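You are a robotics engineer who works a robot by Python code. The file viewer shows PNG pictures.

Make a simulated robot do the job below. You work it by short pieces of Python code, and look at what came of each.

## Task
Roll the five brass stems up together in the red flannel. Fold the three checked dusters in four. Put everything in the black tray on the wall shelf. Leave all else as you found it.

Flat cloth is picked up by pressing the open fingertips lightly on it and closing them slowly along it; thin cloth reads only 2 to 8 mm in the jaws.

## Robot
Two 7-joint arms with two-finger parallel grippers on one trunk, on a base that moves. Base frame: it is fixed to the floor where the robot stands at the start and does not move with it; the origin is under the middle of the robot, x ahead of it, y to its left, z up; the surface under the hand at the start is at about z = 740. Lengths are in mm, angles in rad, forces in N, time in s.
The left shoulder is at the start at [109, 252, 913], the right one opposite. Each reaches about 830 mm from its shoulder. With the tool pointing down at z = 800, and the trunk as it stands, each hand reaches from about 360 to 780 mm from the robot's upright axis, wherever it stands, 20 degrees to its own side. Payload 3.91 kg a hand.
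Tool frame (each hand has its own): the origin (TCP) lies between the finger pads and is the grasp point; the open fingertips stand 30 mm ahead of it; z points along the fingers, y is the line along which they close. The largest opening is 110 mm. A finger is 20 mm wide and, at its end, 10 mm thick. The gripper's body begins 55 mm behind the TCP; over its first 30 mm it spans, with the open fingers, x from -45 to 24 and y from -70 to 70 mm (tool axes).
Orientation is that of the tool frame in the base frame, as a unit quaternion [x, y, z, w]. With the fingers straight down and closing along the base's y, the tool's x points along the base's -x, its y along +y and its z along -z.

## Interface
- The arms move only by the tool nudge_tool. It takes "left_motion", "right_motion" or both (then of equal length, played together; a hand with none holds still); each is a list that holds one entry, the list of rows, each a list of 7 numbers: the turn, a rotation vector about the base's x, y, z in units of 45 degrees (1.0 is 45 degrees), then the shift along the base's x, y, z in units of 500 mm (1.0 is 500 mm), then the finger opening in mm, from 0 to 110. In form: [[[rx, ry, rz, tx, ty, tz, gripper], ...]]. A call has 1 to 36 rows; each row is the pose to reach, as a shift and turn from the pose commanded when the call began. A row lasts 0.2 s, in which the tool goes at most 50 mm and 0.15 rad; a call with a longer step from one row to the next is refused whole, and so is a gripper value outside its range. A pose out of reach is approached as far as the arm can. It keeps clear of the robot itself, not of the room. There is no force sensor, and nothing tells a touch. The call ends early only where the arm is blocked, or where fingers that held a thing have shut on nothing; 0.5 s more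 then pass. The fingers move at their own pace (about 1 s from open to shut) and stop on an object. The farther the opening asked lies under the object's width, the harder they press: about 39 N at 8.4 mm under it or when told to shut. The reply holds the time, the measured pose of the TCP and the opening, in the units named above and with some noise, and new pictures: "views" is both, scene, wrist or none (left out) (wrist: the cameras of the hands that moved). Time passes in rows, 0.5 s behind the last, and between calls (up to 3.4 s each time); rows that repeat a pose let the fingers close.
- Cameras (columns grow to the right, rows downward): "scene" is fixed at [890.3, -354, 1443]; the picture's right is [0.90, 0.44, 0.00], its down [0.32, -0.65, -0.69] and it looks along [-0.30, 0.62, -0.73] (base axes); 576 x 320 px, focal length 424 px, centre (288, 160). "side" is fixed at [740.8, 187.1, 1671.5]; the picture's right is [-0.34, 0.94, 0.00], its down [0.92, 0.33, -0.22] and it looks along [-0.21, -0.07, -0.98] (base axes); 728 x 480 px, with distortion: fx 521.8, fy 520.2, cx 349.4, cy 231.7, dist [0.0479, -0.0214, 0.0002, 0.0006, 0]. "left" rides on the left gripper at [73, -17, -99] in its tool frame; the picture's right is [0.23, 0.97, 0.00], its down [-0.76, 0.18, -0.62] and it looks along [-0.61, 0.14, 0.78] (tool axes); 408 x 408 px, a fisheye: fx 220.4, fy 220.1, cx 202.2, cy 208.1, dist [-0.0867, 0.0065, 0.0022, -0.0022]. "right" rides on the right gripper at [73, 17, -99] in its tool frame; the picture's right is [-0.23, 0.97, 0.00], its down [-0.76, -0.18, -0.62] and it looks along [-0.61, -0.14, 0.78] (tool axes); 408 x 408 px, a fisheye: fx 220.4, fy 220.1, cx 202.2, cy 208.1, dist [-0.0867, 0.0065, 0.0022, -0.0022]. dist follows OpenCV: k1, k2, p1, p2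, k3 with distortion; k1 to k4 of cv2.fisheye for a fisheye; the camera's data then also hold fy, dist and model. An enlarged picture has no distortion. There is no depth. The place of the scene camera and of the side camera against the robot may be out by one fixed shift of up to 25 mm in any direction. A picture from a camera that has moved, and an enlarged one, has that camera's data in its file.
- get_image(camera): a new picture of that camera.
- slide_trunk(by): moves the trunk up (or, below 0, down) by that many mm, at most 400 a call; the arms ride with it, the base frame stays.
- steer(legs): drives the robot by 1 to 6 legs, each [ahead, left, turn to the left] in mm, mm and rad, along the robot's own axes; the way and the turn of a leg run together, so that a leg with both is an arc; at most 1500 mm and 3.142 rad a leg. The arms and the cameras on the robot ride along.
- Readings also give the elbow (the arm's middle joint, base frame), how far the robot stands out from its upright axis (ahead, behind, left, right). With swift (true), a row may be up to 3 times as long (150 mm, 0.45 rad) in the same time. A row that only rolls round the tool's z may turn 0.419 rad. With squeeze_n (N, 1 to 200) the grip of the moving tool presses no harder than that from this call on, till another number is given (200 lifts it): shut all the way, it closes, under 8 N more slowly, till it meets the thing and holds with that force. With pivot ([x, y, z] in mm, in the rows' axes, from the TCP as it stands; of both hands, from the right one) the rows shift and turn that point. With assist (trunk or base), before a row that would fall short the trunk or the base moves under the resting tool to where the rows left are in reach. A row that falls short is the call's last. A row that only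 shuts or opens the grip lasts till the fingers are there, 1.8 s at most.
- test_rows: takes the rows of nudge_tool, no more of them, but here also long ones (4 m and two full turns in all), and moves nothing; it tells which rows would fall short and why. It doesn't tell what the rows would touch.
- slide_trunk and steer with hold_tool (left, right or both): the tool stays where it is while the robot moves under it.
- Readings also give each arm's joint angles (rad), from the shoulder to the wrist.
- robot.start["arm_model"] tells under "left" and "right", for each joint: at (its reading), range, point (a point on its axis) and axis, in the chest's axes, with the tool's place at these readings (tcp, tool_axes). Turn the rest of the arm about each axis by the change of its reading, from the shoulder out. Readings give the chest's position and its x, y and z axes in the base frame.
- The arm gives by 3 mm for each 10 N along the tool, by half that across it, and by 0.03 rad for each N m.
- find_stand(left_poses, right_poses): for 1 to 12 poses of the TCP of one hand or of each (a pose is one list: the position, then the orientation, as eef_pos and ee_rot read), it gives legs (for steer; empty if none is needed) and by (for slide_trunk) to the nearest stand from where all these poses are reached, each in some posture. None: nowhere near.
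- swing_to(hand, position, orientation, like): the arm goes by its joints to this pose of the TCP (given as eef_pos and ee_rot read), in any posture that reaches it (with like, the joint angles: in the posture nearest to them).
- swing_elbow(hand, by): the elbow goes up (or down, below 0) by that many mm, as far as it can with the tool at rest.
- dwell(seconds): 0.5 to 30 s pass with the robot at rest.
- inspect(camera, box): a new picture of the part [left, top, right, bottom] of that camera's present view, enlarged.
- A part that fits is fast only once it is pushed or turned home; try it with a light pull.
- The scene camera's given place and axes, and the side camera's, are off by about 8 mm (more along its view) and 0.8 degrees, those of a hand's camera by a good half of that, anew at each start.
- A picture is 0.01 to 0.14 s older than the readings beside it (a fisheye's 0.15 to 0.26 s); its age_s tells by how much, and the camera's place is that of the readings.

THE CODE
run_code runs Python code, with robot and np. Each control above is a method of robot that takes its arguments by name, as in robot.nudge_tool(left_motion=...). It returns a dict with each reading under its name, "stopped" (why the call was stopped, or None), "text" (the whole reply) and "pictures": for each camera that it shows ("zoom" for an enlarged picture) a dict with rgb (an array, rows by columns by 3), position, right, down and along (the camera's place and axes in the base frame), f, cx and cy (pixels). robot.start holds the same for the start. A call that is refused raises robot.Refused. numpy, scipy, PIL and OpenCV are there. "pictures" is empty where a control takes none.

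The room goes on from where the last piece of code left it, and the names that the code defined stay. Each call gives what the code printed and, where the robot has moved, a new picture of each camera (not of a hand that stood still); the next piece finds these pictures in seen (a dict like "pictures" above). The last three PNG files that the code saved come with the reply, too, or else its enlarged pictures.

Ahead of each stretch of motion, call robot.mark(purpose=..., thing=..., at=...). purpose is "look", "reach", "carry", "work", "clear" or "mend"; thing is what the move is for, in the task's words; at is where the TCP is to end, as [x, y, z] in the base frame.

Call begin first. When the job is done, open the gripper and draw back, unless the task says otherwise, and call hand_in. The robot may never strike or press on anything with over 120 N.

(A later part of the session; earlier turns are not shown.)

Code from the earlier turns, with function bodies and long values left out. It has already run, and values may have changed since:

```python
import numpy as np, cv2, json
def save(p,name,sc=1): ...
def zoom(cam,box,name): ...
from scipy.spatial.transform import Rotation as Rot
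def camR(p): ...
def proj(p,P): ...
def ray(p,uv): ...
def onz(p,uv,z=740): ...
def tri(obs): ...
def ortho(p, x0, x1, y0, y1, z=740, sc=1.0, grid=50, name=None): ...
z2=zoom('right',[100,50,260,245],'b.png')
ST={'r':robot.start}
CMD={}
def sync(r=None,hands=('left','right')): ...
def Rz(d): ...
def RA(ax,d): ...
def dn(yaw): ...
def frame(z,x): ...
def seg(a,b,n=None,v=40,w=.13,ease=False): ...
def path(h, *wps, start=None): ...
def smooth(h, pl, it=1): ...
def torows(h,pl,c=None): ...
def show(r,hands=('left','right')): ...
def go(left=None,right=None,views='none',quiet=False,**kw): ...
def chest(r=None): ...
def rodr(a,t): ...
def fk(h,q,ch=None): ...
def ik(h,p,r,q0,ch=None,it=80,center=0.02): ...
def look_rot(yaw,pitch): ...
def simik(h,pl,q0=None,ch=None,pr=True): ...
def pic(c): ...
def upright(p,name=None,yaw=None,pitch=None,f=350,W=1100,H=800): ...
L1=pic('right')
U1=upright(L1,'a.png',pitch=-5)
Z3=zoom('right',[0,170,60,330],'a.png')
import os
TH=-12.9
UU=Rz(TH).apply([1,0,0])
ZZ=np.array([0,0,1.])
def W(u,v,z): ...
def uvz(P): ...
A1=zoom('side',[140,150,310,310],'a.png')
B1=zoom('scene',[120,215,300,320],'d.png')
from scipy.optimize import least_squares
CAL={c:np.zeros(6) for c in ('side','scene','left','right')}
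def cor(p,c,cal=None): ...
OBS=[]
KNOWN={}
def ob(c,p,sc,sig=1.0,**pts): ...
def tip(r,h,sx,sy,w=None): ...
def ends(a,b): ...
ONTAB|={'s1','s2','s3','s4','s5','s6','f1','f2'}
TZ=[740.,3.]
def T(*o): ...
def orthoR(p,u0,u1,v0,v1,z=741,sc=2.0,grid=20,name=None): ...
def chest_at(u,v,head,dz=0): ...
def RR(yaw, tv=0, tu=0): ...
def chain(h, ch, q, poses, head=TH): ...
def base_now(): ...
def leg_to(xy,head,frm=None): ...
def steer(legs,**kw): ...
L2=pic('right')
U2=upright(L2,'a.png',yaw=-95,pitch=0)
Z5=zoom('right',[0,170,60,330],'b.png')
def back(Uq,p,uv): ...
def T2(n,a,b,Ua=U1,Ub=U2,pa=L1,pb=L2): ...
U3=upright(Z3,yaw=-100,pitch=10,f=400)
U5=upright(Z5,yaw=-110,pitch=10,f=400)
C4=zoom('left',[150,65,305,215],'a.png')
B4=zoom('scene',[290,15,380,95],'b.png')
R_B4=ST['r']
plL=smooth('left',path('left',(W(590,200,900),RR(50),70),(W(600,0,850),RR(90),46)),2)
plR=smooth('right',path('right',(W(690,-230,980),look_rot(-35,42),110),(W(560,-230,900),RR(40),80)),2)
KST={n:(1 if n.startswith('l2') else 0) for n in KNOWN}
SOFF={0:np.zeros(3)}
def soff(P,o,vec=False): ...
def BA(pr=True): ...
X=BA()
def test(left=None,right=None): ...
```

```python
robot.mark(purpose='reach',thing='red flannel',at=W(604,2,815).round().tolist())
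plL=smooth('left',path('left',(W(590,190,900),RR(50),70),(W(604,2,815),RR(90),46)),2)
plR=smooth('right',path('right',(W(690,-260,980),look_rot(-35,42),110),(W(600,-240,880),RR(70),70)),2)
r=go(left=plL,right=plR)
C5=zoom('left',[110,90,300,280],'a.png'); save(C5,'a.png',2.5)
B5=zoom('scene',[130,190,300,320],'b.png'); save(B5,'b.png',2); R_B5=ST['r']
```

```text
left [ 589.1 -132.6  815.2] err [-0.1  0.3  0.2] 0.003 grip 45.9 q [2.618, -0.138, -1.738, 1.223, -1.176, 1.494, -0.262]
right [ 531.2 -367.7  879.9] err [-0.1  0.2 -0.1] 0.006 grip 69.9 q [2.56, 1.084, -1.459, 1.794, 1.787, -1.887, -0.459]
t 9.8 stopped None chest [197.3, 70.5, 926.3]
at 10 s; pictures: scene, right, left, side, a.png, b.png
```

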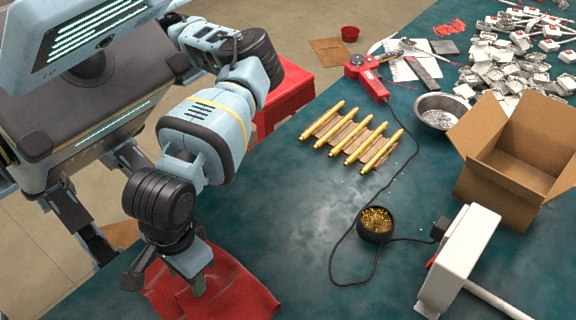

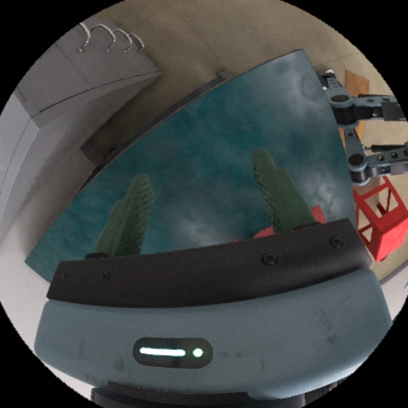

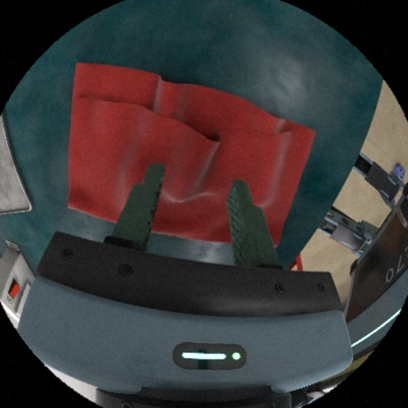

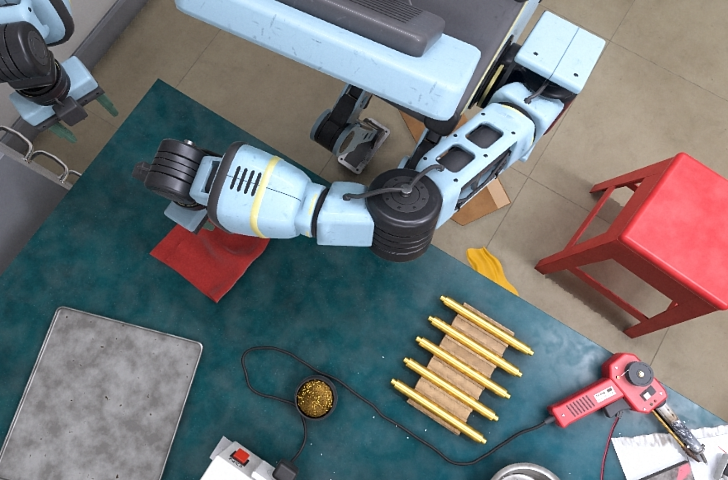

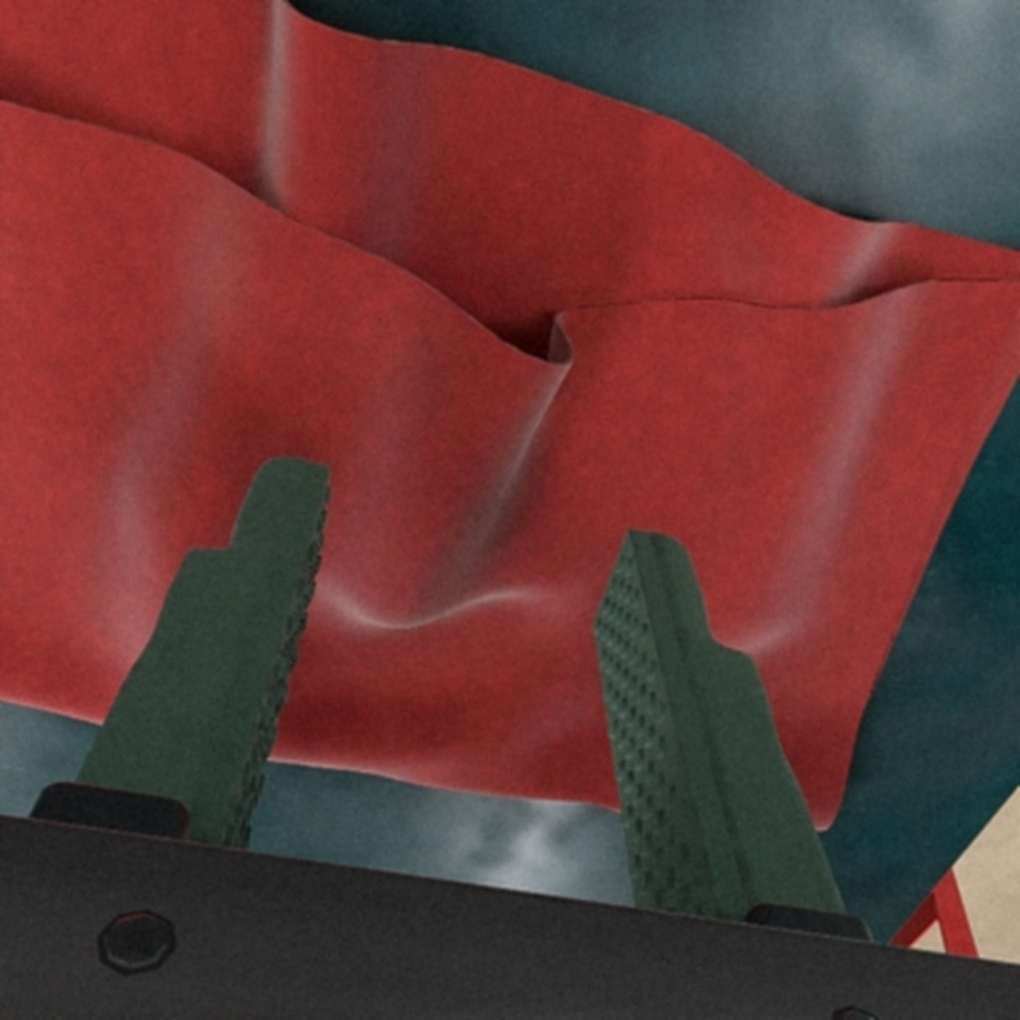

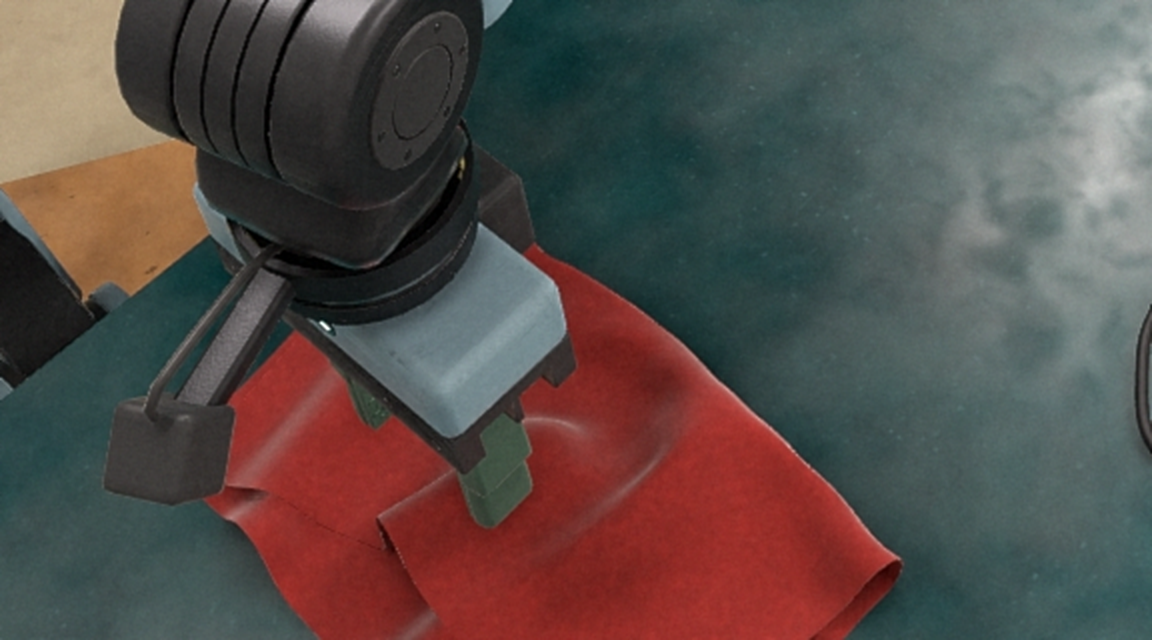

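```python
C6=zoom('left',[55,40,125,110],'a.png'); C7=zoom('left',[270,100,340,170],'b.png')
for n,p in (('f2',C6),('f1',C7)): print(n,proj(cor(p,'left'),X[n]).round(1))
print((proj(cor(C5,'left'),W(594.6,-14.8,765.1))*2.5).round(), (proj(cor(C5,'left'),X['f3'])*2.5).round())
for sx in (1,-1):
    for sy in (1,-1): print(sx,sy,(proj(cor(B5,'scene'),tip(R_B5,'left',sx,sy))*2).round(),(proj(cor(C5,'left'),tip(R_B5,'left',sx,sy))*2.5).round())
```

```text
f2 [289.4 280.3]
f1 [194.  253.9]
[545. 409.] [800. 853.]
1 1 [355. 449.] [624. 525.]
1 -1 [447. 532.] [331. 464.]
-1 1 [399. 409.] [588. 621.]
-1 -1 [491. 490.] [316. 569.]
at 10 s; pictures: a.png, b.png
```

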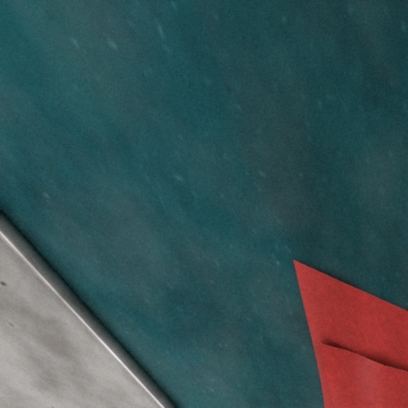

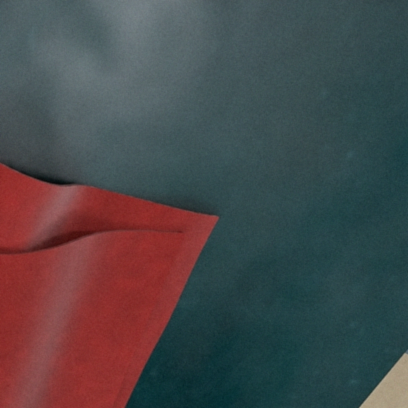

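```python
VOFF={}; VC={}
def newview(name,r,h):
    VOFF[name]=np.zeros(6); VC[name]=np.array(r[h+'_eef_pos'],float)
    for sx,a in ((1,'p'),(-1,'m')):
        for sy,b in ((1,'p'),(-1,'m')): KNOWN[name+a+b]=tip(r,h,sx,sy); KST[name+a+b]=name
for n,c in (('L0',robot.start['left_eef_pos']),('R0',robot.start['right_eef_pos']),('R1',[679.7,-480.5,1039.8]),('L1',R_B4['left_eef_pos'])): VOFF[n]=np.zeros(6); VC[n]=np.array(c,float)
for n in list(KNOWN): KST[n]='L1' if n.startswith('l2') else ('L0' if n[0]=='l' else 'R1')
for c,p,uv,n,s in OBS:
    if c=='left': p['stand']='L1' if p['stand']==1 else 'L0'
    if c=='right': p['stand']='R1' if n[0]=='r' else 'R0'
def voff(P,k,o,vec=False):
    R=Rot.from_rotvec(o[3:]); return R.apply(P) if vec else R.apply(np.array(P)-VC[k])+VC[k]+o[:3]
def obv(view,c,p,sc,sig=1.0,**pts): ob(c,dict(p,stand=view),sc,sig,**pts)
from scipy.sparse import lil_matrix
def BA(pr=True):
    cs=list(CAL); names=sorted({o[3] for o in OBS}-set(KNOWN)); sk=list(VOFF); N0=25+6*len(sk); S6=np.array([1,1,1,.001,.001,.001])
    X0=[]
    for n in names:
        oo=[(cor(o[1],o[0]),o[2]) for o in OBS if o[3]==n]
        X0.append(tri(oo)[0] if len(oo)>1 else onz(*oo[0]))
    groups={}
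    for i,o in enumerate(OBS): groups.setdefault((o[0],tuple(np.round(o[1]['position'],1)),o[1]['f'],o[1]['cx']),[]).append(i)
    used={o[3] for o in OBS}
    def res(x,det=False):
        cal={c:x[6*i:6*i+6]*S6 for i,c in enumerate(cs)}
        so={k:x[25+6*i:31+6*i]*S6 for i,k in enumerate(sk)}
        X=dict(zip(names,x[N0:].reshape(-1,3))); X.update({n:voff(P,KST[n],so[KST[n]]) for n,P in KNOWN.items() if n in used})
        E=np.zeros((len(OBS),2))
        for ids in groups.values():
            c,p=OBS[ids[0]][:2]; q=cor(p,c,cal); k=p.get('stand')
            if k in so:
                q['position']=voff(q['position'],k,so[k])
                q['right'],q['down'],q['along']=voff(np.array([q['right'],q['down'],q['along']]),k,so[k],True)
            P=np.array([X[OBS[i][3]] for i in ids]); d=np.linalg.norm(P-q['position'],axis=1)
            E[ids]=(proj(q,P)-np.array([OBS[i][2] for i in ids]))*(d/p['f']/(.5*np.array([OBS[i][4] for i in ids])))[:,None]
        if det: return X,cal,E,so
        out=list(E.ravel())
        for c in cs:
            s=(12,.010) if c in('side','scene') else (3,.006)
            out+=list(cal[c][:3]/s[0])+list(cal[c][3:]/s[1])
        for k in sk: out+=list(so[k]/[3.5,3.5,3,.006,.006,.006])
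        out+=[(X[n][2]-x[24]-(1.5 if n[0]=='f' else .5))/1. for n in ONTAB if n in X]+[(x[24]-TZ[0])/TZ[1]]
        return np.array(out)
    x0=np.r_[np.concatenate([CAL[c]/S6 for c in cs]),TZ[0],np.concatenate([VOFF[k]/S6 for k in sk]),np.ravel(X0)]
    s=least_squares(res,x0,loss='soft_l1',f_scale=2,max_nfev=20)
    X,cal,e,so=res(s.x,True); CAL.update(cal); VOFF.update(so)
    if pr:
        for c in cs: print(c,CAL[c][:3].round(1),np.degrees(CAL[c][3:]).round(2))
        for k,v in so.items(): print(k,'true-told uvz',uvz(v[:3]).round(1),np.degrees(uvz(v[3:])).round(2))
        print('table',s.x[24].round(1),'rms',np.sqrt((e**2).mean()).round(2),[(o[0],o[3],np.round(v,1)) for o,v in zip(OBS,e) if np.linalg.norm(v)>2.5])
    return X
newview('L2',R_B5,'left')
obv('L2','left',C6,1,f2=(294,260)); obv('L2','left',C7,1,f1=(219,216))
obv('L2','left',C5,2.5,2,rg=(568,362),f3=(826,831)); obv('L2','left',C5,2.5,L2pp=(630,529),L2mp=(595,625),L2pm=(329,467))
ob('side',A1,1.5,2,rg=(495,242)); ob('scene',B1,2,2,rg=(362,490))
ob('scene',B5,2,2,L2pp=(375,429))
X=BA()
for n in ['a0','a4','b0','b4','s1','f1','f2','f3','f4','rg']: print(n,uvz(X[n]).round(1))
```

```text
side [-19.2 -12.1  -1.4] [-0.25 -0.09 -0.03]
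scene [-4.3 11.7  8.5] [-0.46  0.22  0.35]
left [ 3.4 -3.7  0.5] [-0.4  -0.06  0.27]
right [2.9 0.  3.7] [ 0.08  0.13 -0.07]
L0 true-told uvz [ 1.4  0.6 -1.4] [-0.02  0.25  0.11]
R0 true-told uvz [ 1.1 -2.8  0.5] [-0.16 -0.08 -0.22]
R1 true-told uvz [ 0. -0. -0.] [ 0.  0. -0.]
L1 true-told uvz [-2.9  0.9 -1.7] [-0.18 -0.13  0.  ]
L2 true-told uvz [0.5 3.3 1.9] [-0.15 -0.15 -0.06]
table 741.4 rms 0.54 [('left', 'lmm', array([-0.2,  2.6]))]
a0 [518.3 413.  758.6]
a4 [684.1 413.5 758.5]
b0 [517.  591.2 758.1]
b4 [682.9 591.4 757.6]
s1 [658.4 381.6 741.9]
f1 [508.5 -49.6 743. ]
f2 [728.4 -70.4 742.5]
f3 [491.1  91.3 749.3]
f4 [735.7  86.6 750.3]
rg [593.3 -19.1 763.2]
at 10 s; pictures: none, as the robot has not moved
```

```python
robot.mark(purpose='reach',thing='red flannel',at=W(600,-6,777.5).round().tolist())
pl=path('left',(W(600,-6,790),None,44),(W(600,-6,777.5),None,44,dict(n=1)),(None,None,44,dict(n=1)),(None,None,0,dict(n=6)),(None,None,0,dict(n=1)))
r=go(left=pl)
robot.mark(purpose='work',thing='red flannel',at=W(600,15,825).round().tolist())
pl=path('left',(W(600,0,800),RR(90,0,-3),0,dict(n=2)),(W(600,18,828),RR(90,0,-10),0,dict(n=2)))
r=go(left=pl)
B=zoom('scene',[110,170,320,320],'b.png'); save(B,'b.png',2)
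save(pic('left'),'a.png',2)
```

```text
left [ 583.3 -140.1  777.8] err [-0.2 -0.3  0.3] 0.003 grip 1.8 q [2.562, -0.161, -1.773, 1.239, -1.218, 1.438, -0.234]
t 12.9 stopped None chest [197.3, 70.5, 926.3]
left [ 589.  -116.4  828.8] err [0.1 0.  0.8] 0.003 grip 1.8 q [2.602, 0.026, -1.67, 1.414, -1.199, 1.363, -0.218]
t 14.2 stopped None chest [197.2, 70.3, 926.3]
at 14 s; pictures: scene, left, side, b.png, a.png
```

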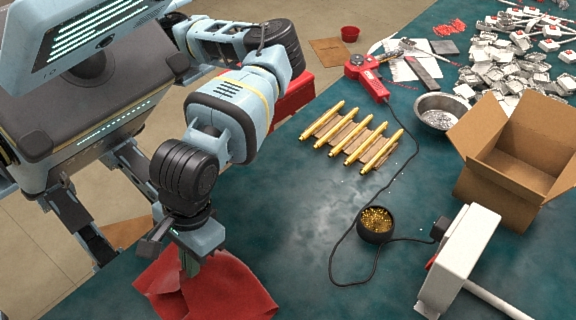

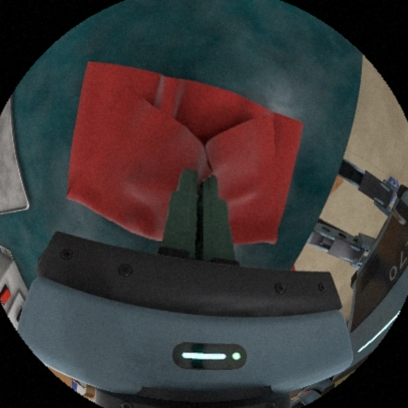

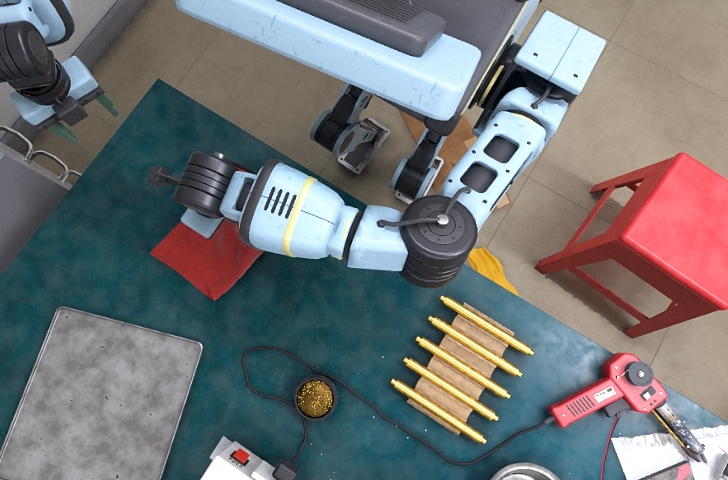

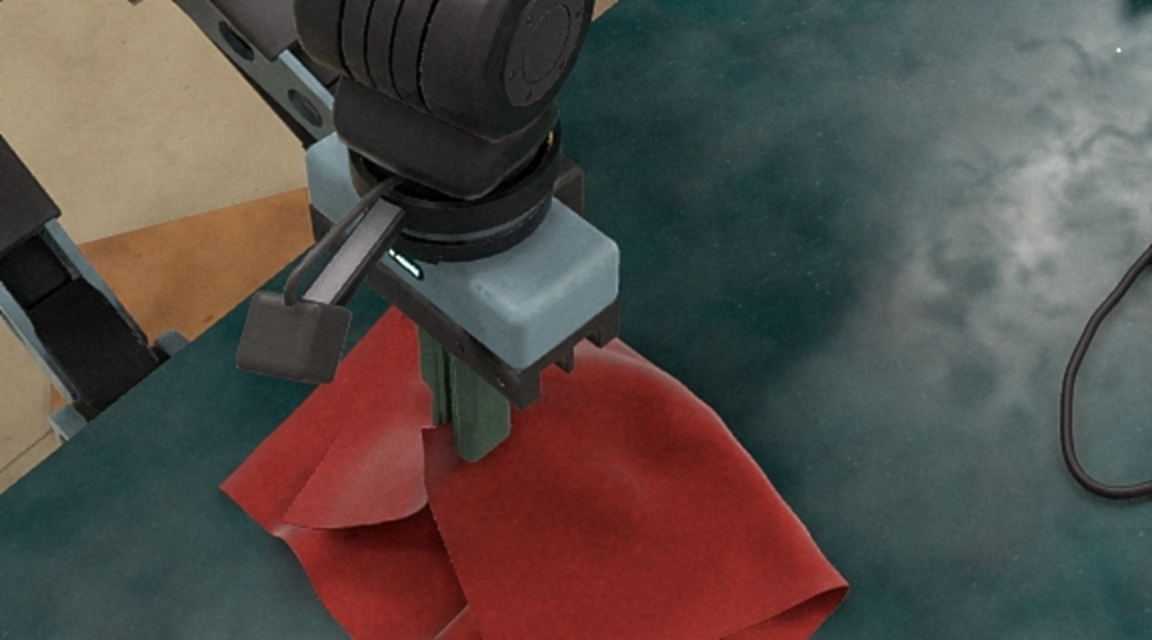

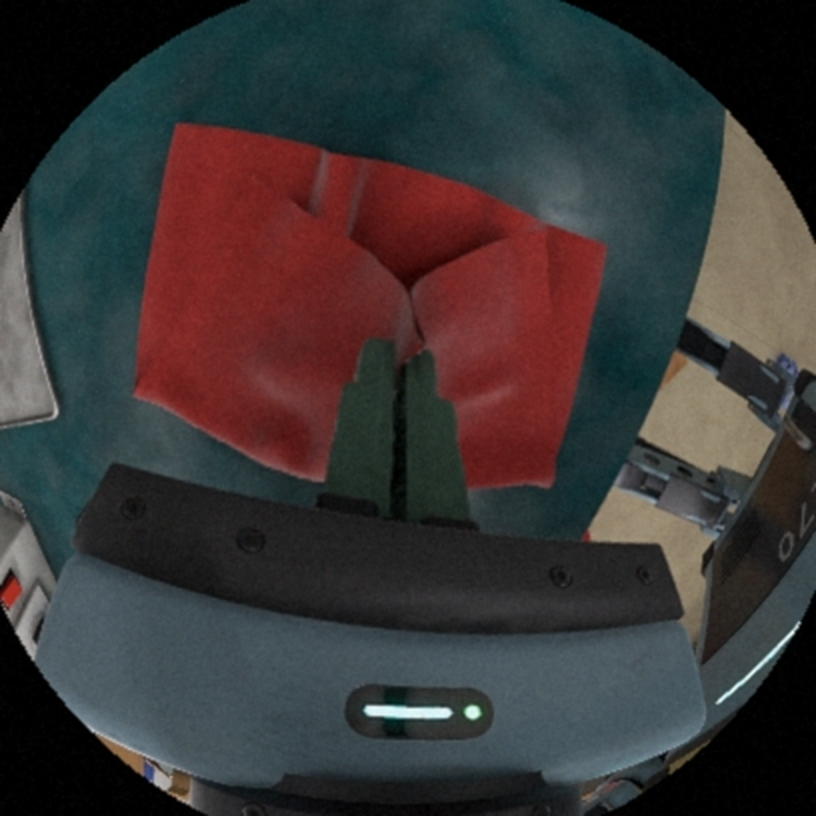

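```python
TAB=741.4
def tp(u,v,h,R,g,**o): return (W(u,v,TAB+h)-R.apply([0,0,30]),R,g,o) if o else (W(u,v,TAB+h)-R.apply([0,0,30]),R,g)
pl=smooth('left',path('left',tp(603,55,125,RR(90,0,-22),0,v=28),tp(608,115,170,RR(90,0,-40),0,v=28),tp(612,185,135,RR(90,0,-55),0,v=28),tp(614,222,70,RR(90,0,-62),0,v=25)),2)
test(left=pl)
robot.mark(purpose='work',thing='red flannel',at=pl[-1][0].round().tolist())
r=go(left=pl)
B=zoom('scene',[110,140,380,320],'b.png'); save(B,'b.png',2)
save(pic('left'),'a.png',2)
```

```text
Traceback (most recent call last):
  File "code27", line 4, in <module>
    pl=smooth('left',path('left',tp(603,55,125,RR(90,0,-22),0,v=28),tp(608,115,170,RR(90,0,-40),0,v=28),tp(612,185,135,RR(90,0,-55),0,v=28),tp(614,222,70,RR(90,0,-62),0,v=25)),2)
                                 ~~^^^^^^^^^^^^^^^^^^^^^^^^^^^^^^^^
TypeError: tp() got multiple values for argument 'v'
at 14 s; pictures: none, as the robot has not moved
```

```python
def tp(u_,v_,h_,R,g,**o): return (W(u_,v_,TAB+h_)-R.apply([0,0,30]),R,g,o)
pl=smooth('left',path('left',tp(603,55,125,RR(90,0,-22),0,v=28),tp(608,115,170,RR(90,0,-40),0,v=28),tp(612,185,135,RR(90,0,-55),0,v=28),tp(614,222,70,RR(90,0,-62),0,v=25)),2)
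t=test(left=pl)
if 'every row' in t['text']:
    robot.mark(purpose='work',thing='red flannel',at=pl[-1][0].round().tolist())
    r=go(left=pl)
    B=zoom('scene',[110,140,380,320],'b.png'); save(B,'b.png',2)
    save(pic('left'),'a.png',2)
```

```text
14 rows: every row is in reach
left [653.3 105.3 826. ] err [-0.7  0.2  0.5] 0.007 grip 1.8 q [2.061, 0.991, -1.286, 1.885, -0.853, 0.916, -0.939]
t 17.4 stopped None chest [197.4, 70.5, 925.7]
at 18 s; pictures: scene, left, side, b.png, a.png
```

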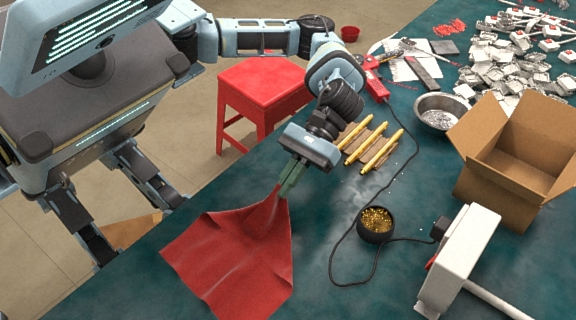

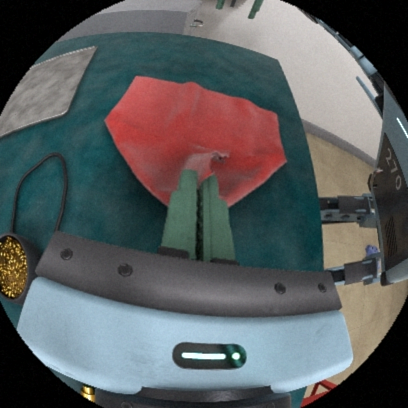

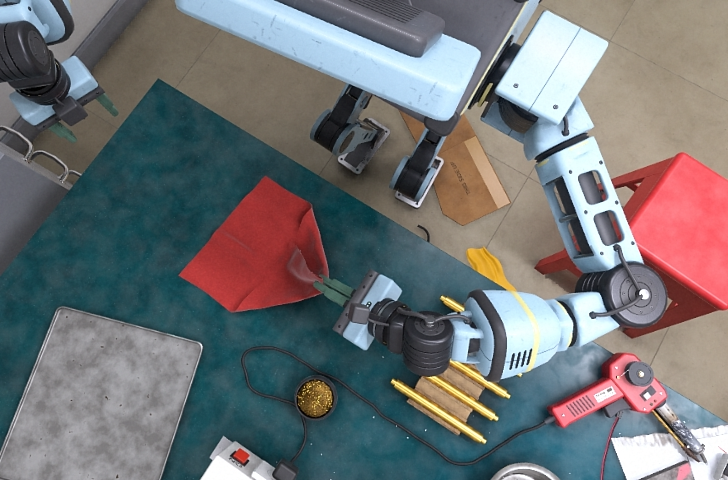

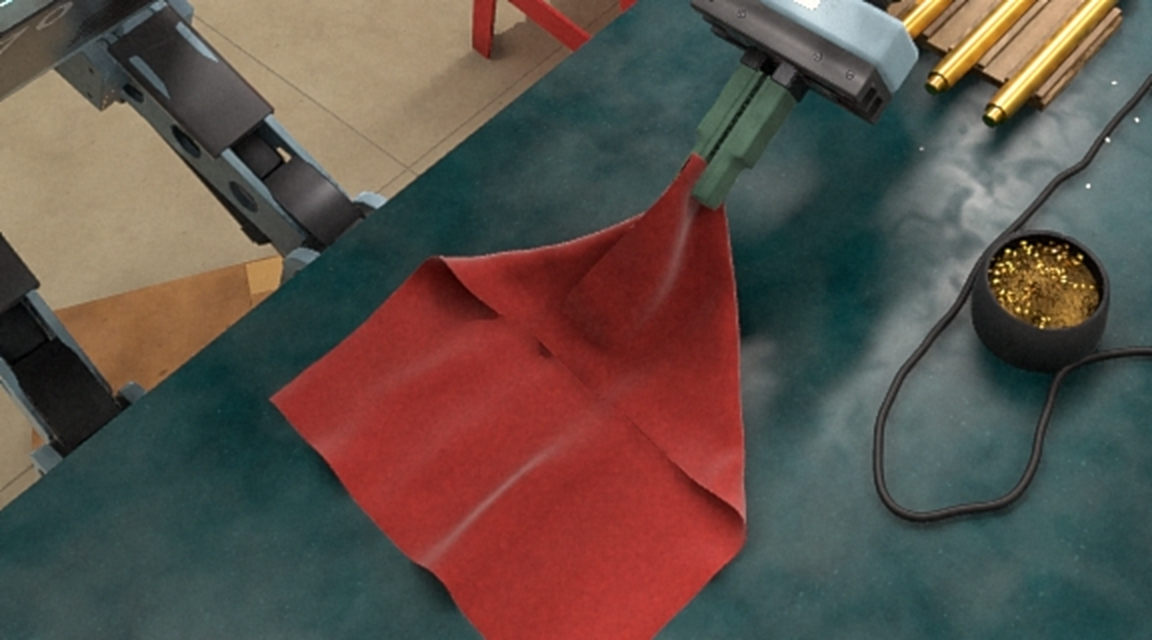

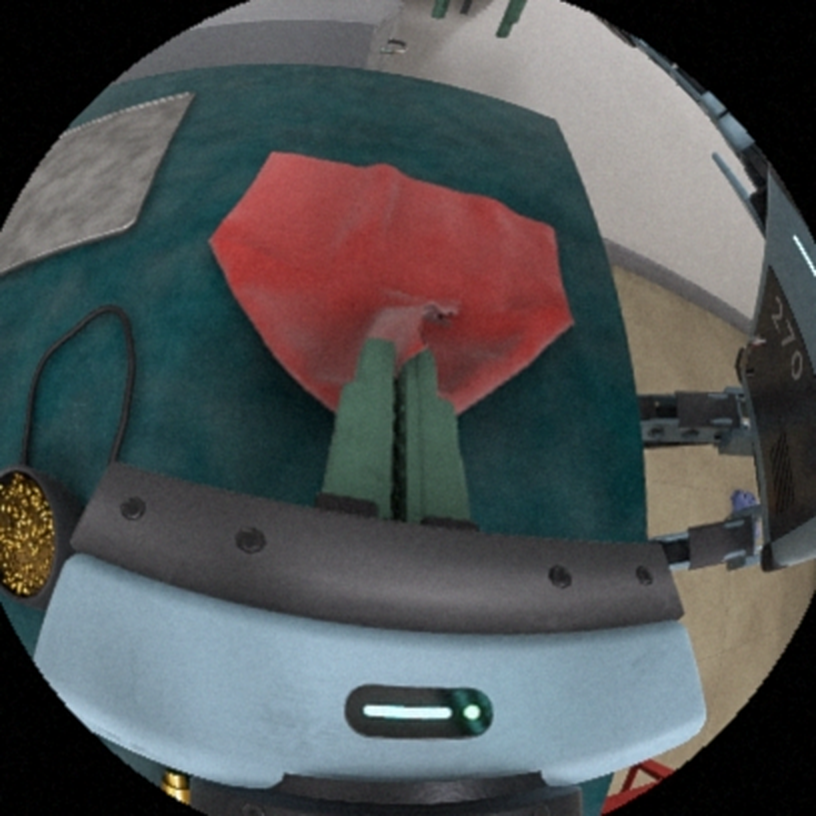

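```python
robot.mark(purpose='clear',thing='red flannel',at=W(610,270,860).round().tolist())
pl=path('left',tp(614,240,28,RR(90,0,-62),0,v=22),tp(614,240,28,RR(90,0,-62),45,n=3),tp(614,262,50,RR(90,0,-55),45,n=1),tp(600,265,105,RR(100,0,-35),45,n=3))
r=go(left=pl)
A=zoom('side',[160,150,370,330],'a.png'); B=zoom('scene',[110,140,380,320],'b.png'); save(B,'b.png',2)
orthoR(cor(A,'side'),440,800,-80,320,z=TAB+1,sc=2.5,name='a.png')
```

```text
left [648.3 140.8 870.9] err [ 0.4 -0.3 -0.1] 0.005 grip 45.0 q [2.403, 0.937, -1.386, 1.88, -1.065, 1.314, -0.431]
t 20.9 stopped None chest [197.3, 70.5, 926.3]
at 21 s; pictures: scene, left, side, b.png, a.png
```

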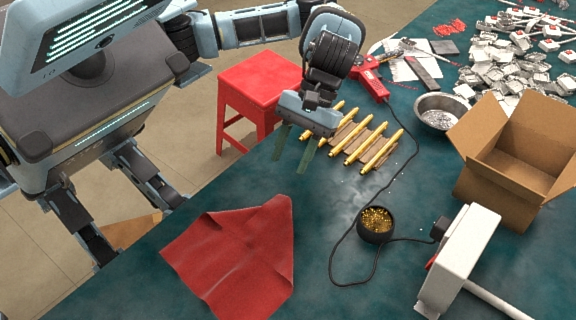

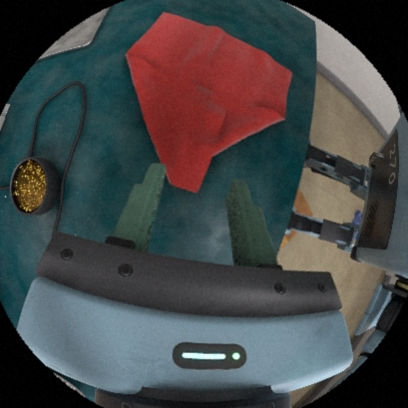

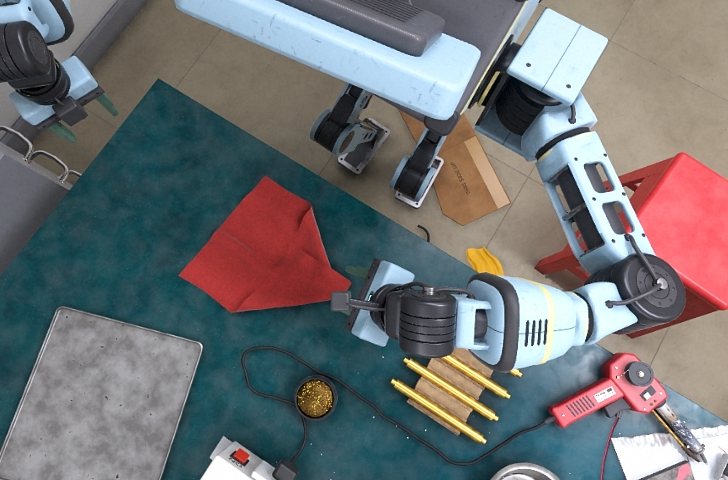

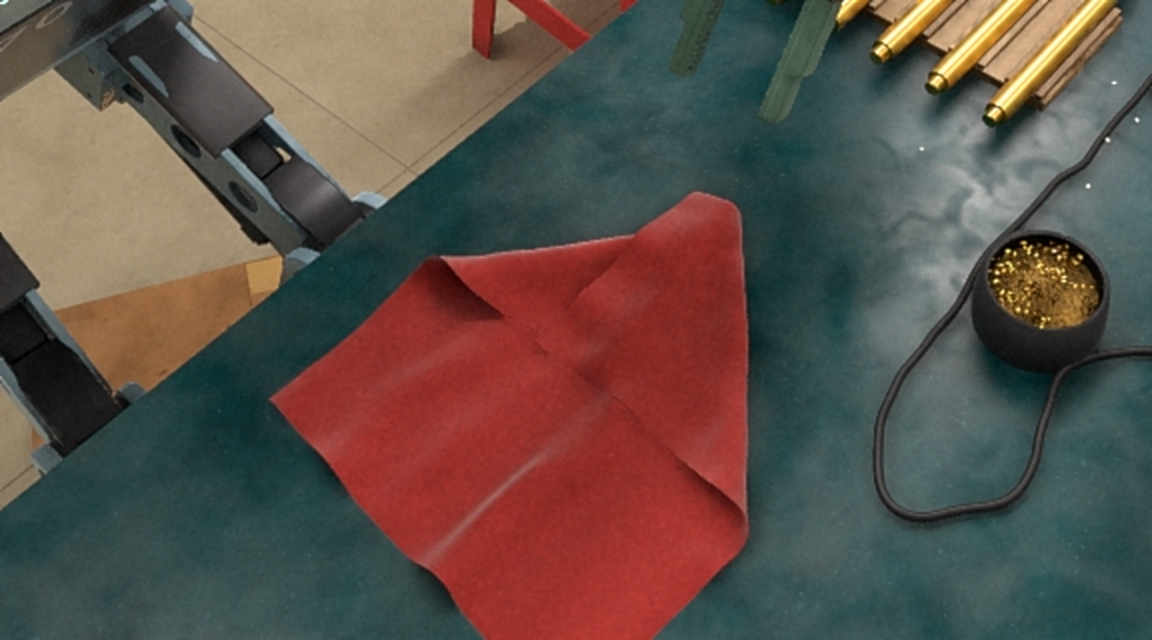

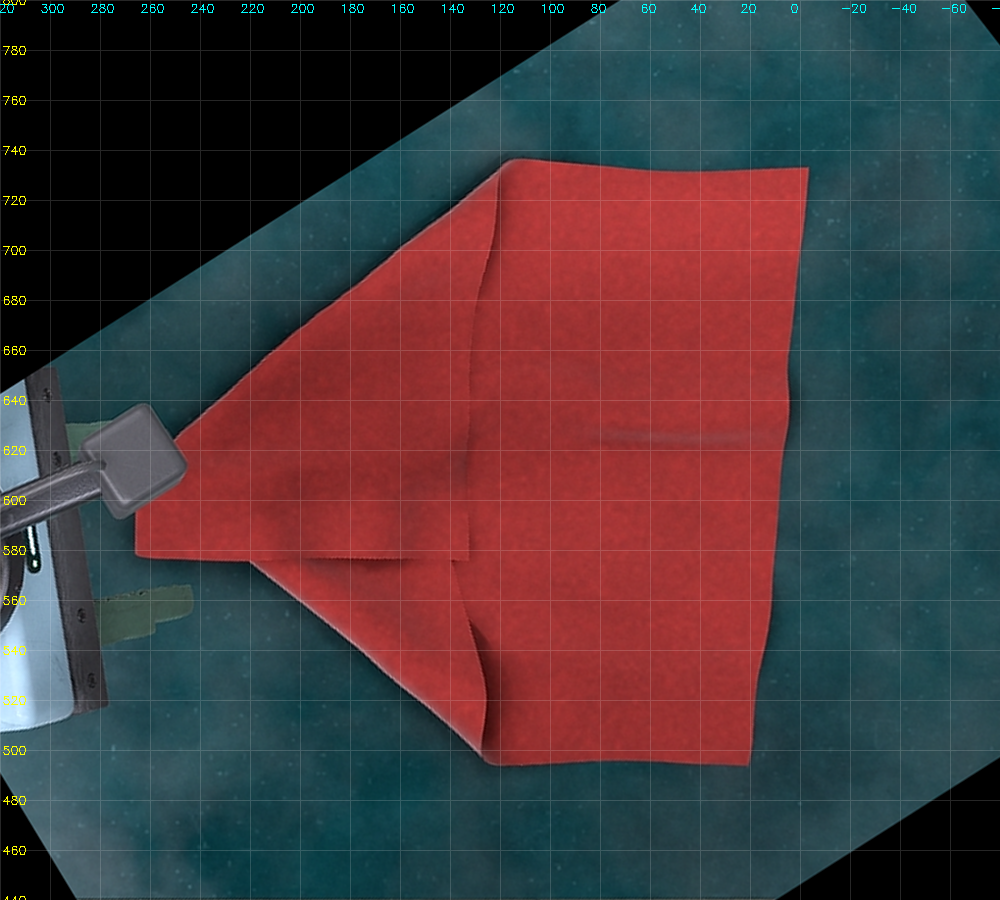

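```python
plL=smooth('left',path('left',tp(550,140,90,RR(140,0,-12),38),tp(514,47,35,RR(174.5),36)),2)
plR=smooth('right',path('right',tp(680,-120,90,RR(125),45),tp(713,30,35,RR(174.5),36)),2)
def stretch(h,pl,n):
    pts=[CMD[h]]+list(pl); out=[]
    for t in np.linspace(0,len(pl),n+1)[1:]:
        i=min(int(t),len(pl)-1); f=t-i; a,b=pts[i],pts[i+1]
        out.append([a[0]+(b[0]-a[0])*f,Rot.from_rotvec((b[1]*a[1].inv()).as_rotvec()*f)*a[1],a[2]+(b[2]-a[2])*f])
    return out
def both(plL,plR):
    n=max(len(plL),len(plR)); return dict(left=stretch('left',plL,n),right=stretch('right',plR,n))
bb=both(plL,plR); t=test(**bb)
if 'every row' in t['text']:
    robot.mark(purpose='reach',thing='red flannel',at=plL[-1][0].round().tolist())
    r=go(**bb)
    def hz(c,P,half,name=None,sc=1):
        p=pic(c); uv=proj(cor(p,c),P); H,Wd=p['rgb'].shape[:2]
        q=zoom(c,[int(max(0,uv[0]-half)),int(max(0,uv[1]-half)),int(min(Wd,uv[0]+half)),int(min(H,uv[1]+half))],'tmp.png'); os.remove('tmp.png')
        if name: save(q,name,sc)
        return q
    a=orthoR(cor(hz('left',W(520,50,742),90),'left'),460,600,-20,120,z=TAB+1,sc=4,grid=10)
    b=orthoR(cor(hz('right',W(710,30,742),90),'right'),640,780,-40,100,z=TAB+1,sc=4,grid=10)
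    save(np.hstack([a,b]),'a.png')
```

```text
15 rows: every row is in reach
left [511.1 -69.2 806.6] err [-0.4 -0.3  0.2] 0.003 grip 36.0 q [2.665, 0.045, -1.7, 1.728, -1.203, 1.41, 1.524]
right [ 701.4 -129.8  806.5] err [-0.3  0.1  0.1] 0.006 grip 35.7 q [2.398, 0.297, -1.506, 1.257, 1.655, -1.703, -2.07]
t 24.4 stopped None chest [197.4, 70.5, 925.9]
at 24 s; pictures: scene, right, left, side, a.png
```

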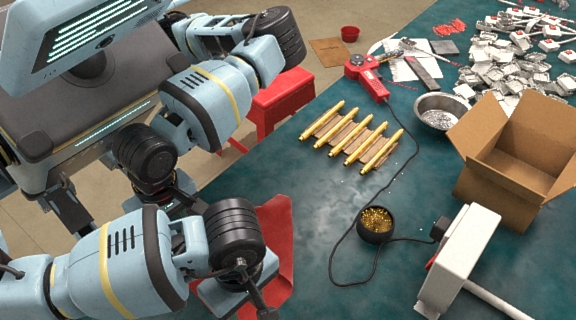

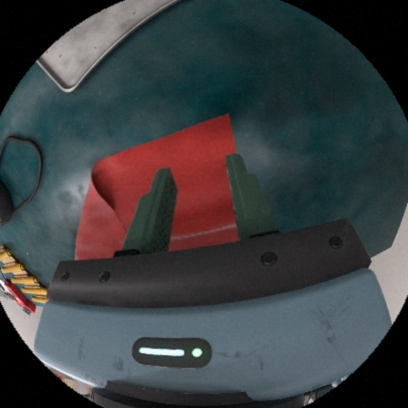

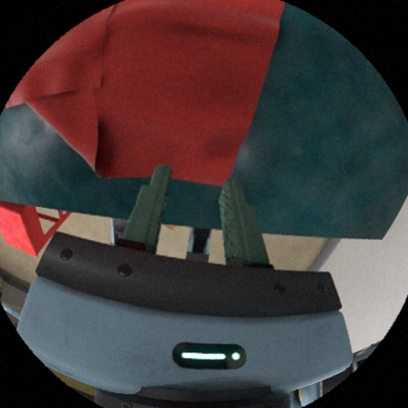

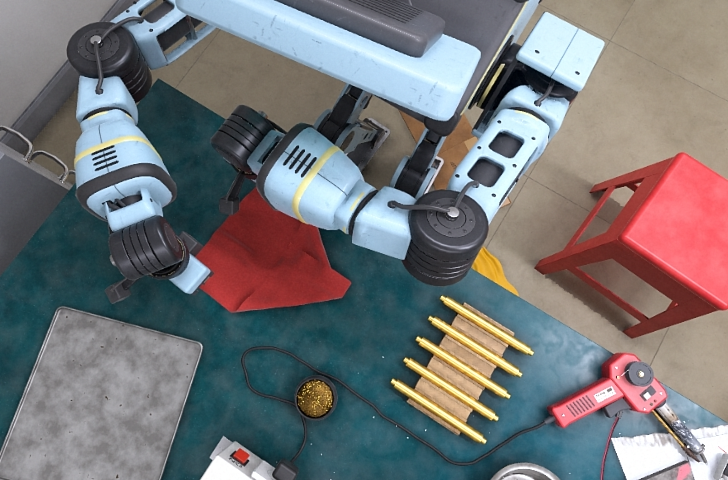

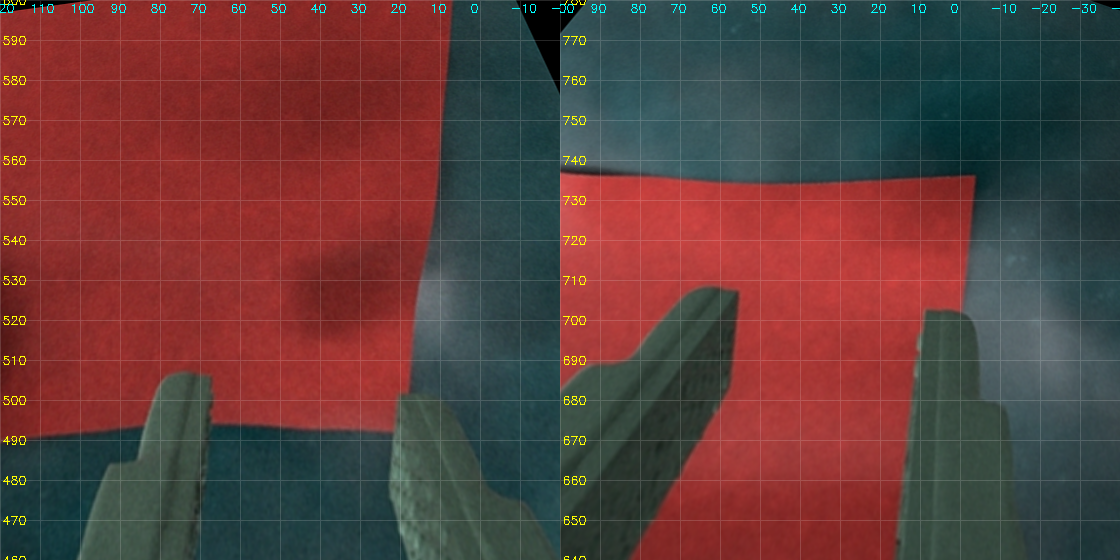

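```python
R174=RR(174.5)
robot.mark(purpose='reach',thing='red flannel',at=W(513,47,770).round().tolist())
r=go(left=path('left',tp(513,47,8,R174,36,n=1),tp(513,47,-2,R174,36,n=2)),right=path('right',tp(716,29,8,R174,36,n=1),tp(716,29,-2,R174,36,n=2)))
```

```text
left [510.3 -68.5 771.5] err [-0.2  0.2  2.1] 0.004 grip 36.0 q [2.613, 0.04, -1.749, 1.756, -1.265, 1.354, 1.548]
right [ 704.7 -131.1  771.6] err [0.3 0.5 2.2] 0.005 grip 35.4 q [2.337, 0.3, -1.518, 1.264, 1.609, -1.653, -2.072]
t 25.3 stopped None chest [196.9, 70.7, 926.1]
at 25 s; pictures: scene, right, left, side
```

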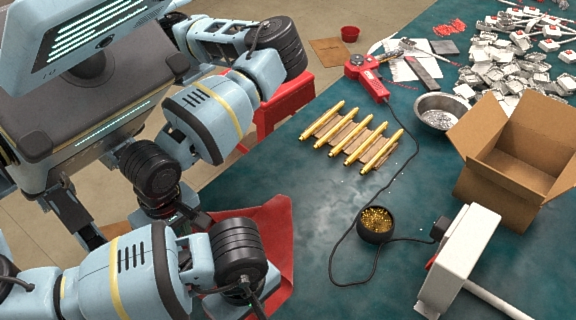

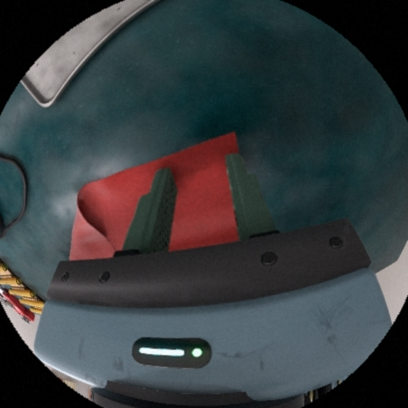

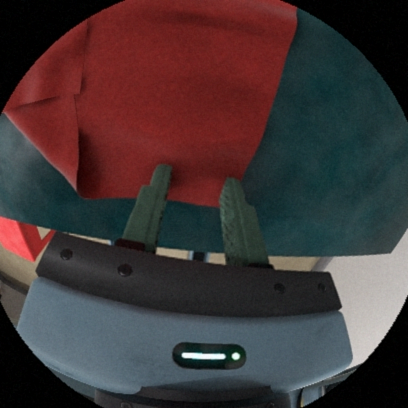

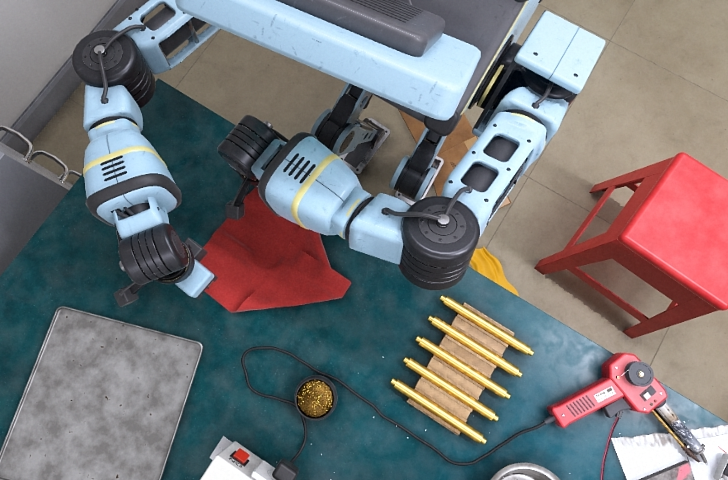

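```python
robot.mark(purpose='work',thing='red flannel',at=W(513,55,820).round().tolist())
f=lambda h,u,v: path(h,tp(u,v,-1.3,R174,0,n=8),tp(u,v,-1.3,R174,0,n=1),tp(u,v+8,45,R174,0,n=3))
r=go(left=f('left',513,47),right=f('right',716,29))
save(np.hstack([pic('left')['rgb'],pic('right')['rgb']]),'a.png',1.6)
```

```text
left [512.2 -61.2 816.6] err [-0.1 -0.3  0.2] 0.002 grip 6.9 q [2.672, 0.073, -1.681, 1.749, -1.196, 1.429, 1.524]
right [ 706.3 -123.3  816.4] err [0.1 0.5 0. ] 0.002 grip 1.8 q [2.41, 0.269, -1.497, 1.22, 1.655, -1.716, -2.075]
t 34.4 stopped None chest [197.4, 70.4, 926.1]
at 35 s; pictures: scene, right, left, side, a.png
```

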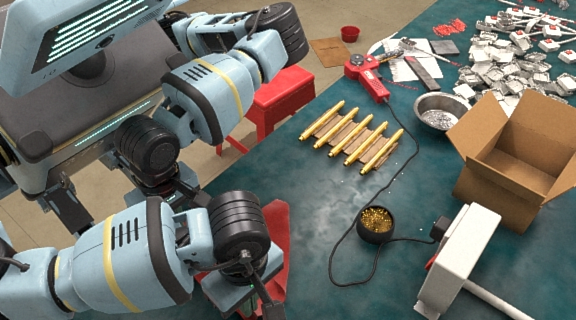

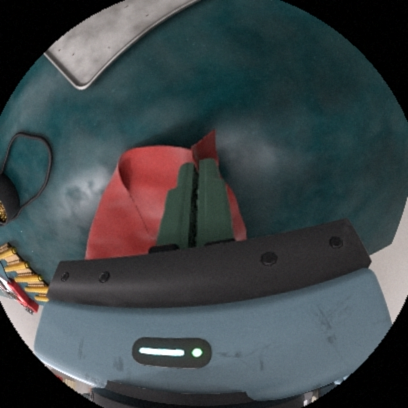

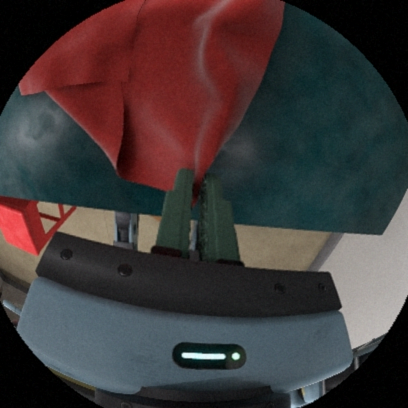

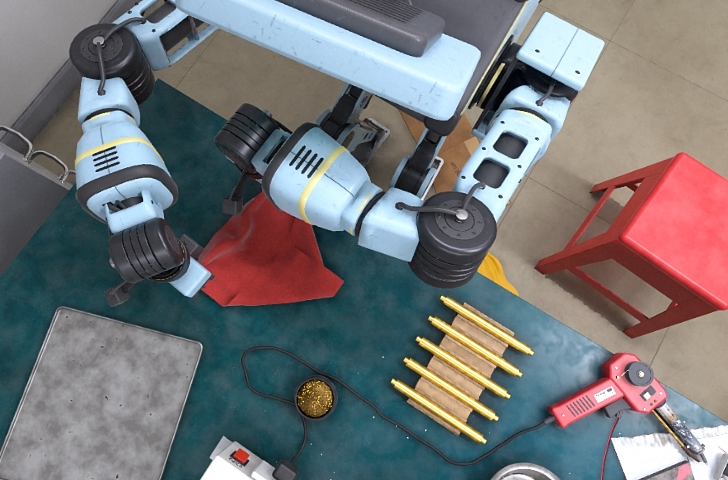

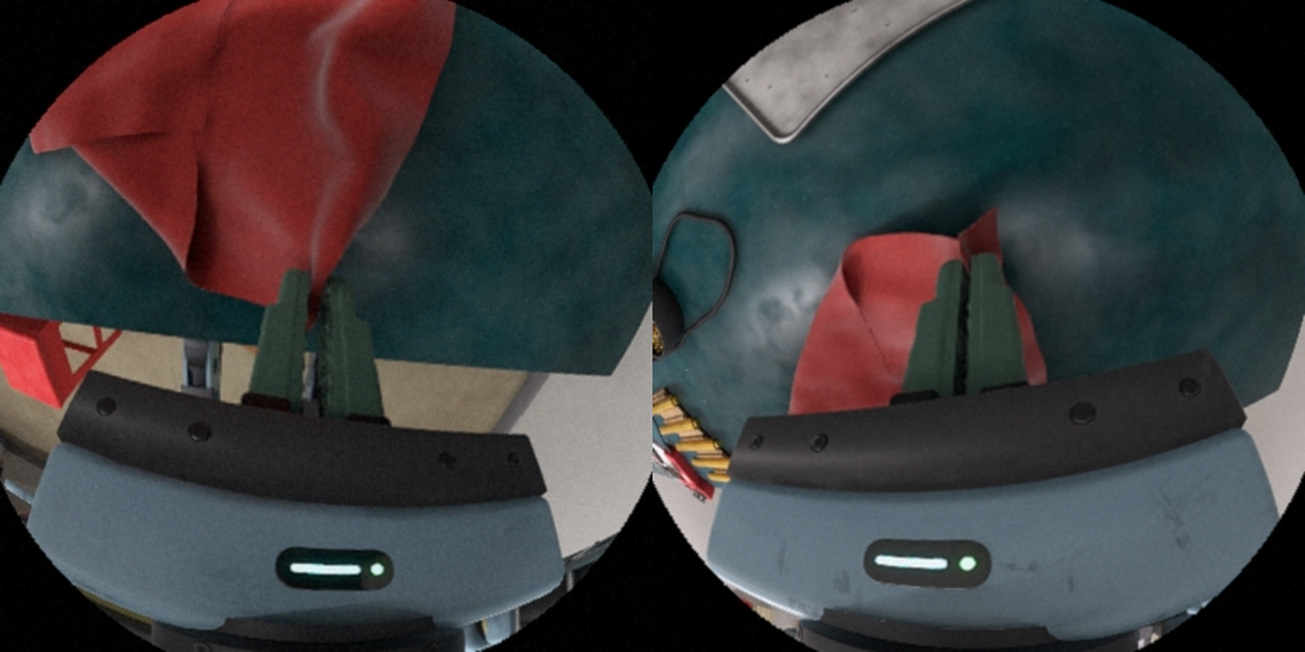

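```python
def pair(cu,cv,h,phi,tilt,d=200,g=0,yaw0=180,splay=0):
    # phi: direction from left to right hand (room deg); tilt: tips swing to the left of that direction
    e=Rz(phi).apply(UU); n=np.cross(ZZ,e); c=W(cu,cv,TAB+h); out={}
    for hd,s in (('left',-1),('right',1)):
        R=RA(e,tilt)*RA(n,s*splay)*dn(TH+yaw0+phi); out[hd]=(c+s*e*d/2-R.apply([0,0,30]),R,g)
    return out
def ppath(*ps,it=2,**o):
    out={'left':[],'right':[]}; cur={h:CMD[h] for h in out}
    for p in ps:
        oo=dict(o); 
        if isinstance(p,tuple): p,o2=p; oo.update(o2)
        n=oo.get('n') or max(len(seg(cur[h],p[h],**oo)) for h in out)
        for h in out: out[h]+=seg(cur[h],p[h],n=n); cur[h]=list(p[h])
    return {h:smooth(h,out[h],it) for h in out}
bb=ppath(pair(620,65,120,-20,8),pair(650,80,200,-45,22),pair(705,75,255,-72,36),pair(755,70,262,-90,45),v=35)
t=test(**bb)
for h in bb: simik(h,bb[h])
if 'every row' in t['text']:
    robot.mark(purpose='work',thing='red flannel',at=bb['left'][-1][0].round().tolist())
    r=go(**bb)
```

```text
15 rows: every row is in reach
worst 0.0 qend [ 2.72  0.3  -1.43  1.47 -1.9   1.57 -0.43] elbow [ 569.  318. 1057.]
worst 0.0 qend [ 2.6   0.52 -1.26  1.61  1.17 -1.66 -0.55] elbow [ 405. -377. 1018.]
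left [ 753.3    1.5 1024.7] err [ 0.1 -0.4  0.1] 0.007 grip 6.3 q [2.733, 0.304, -1.449, 1.47, -1.887, 1.552, -0.429]
right [ 708.1 -192.3 1025. ] err [-0.5  0.8  0.4] 0.007 grip 1.8 q [2.677, 0.534, -1.368, 1.614, 1.234, -1.588, -0.522]
t 38.5 stopped None chest [197.2, 70.5, 926.1]
at 39 s; pictures: scene, right, left, side
```

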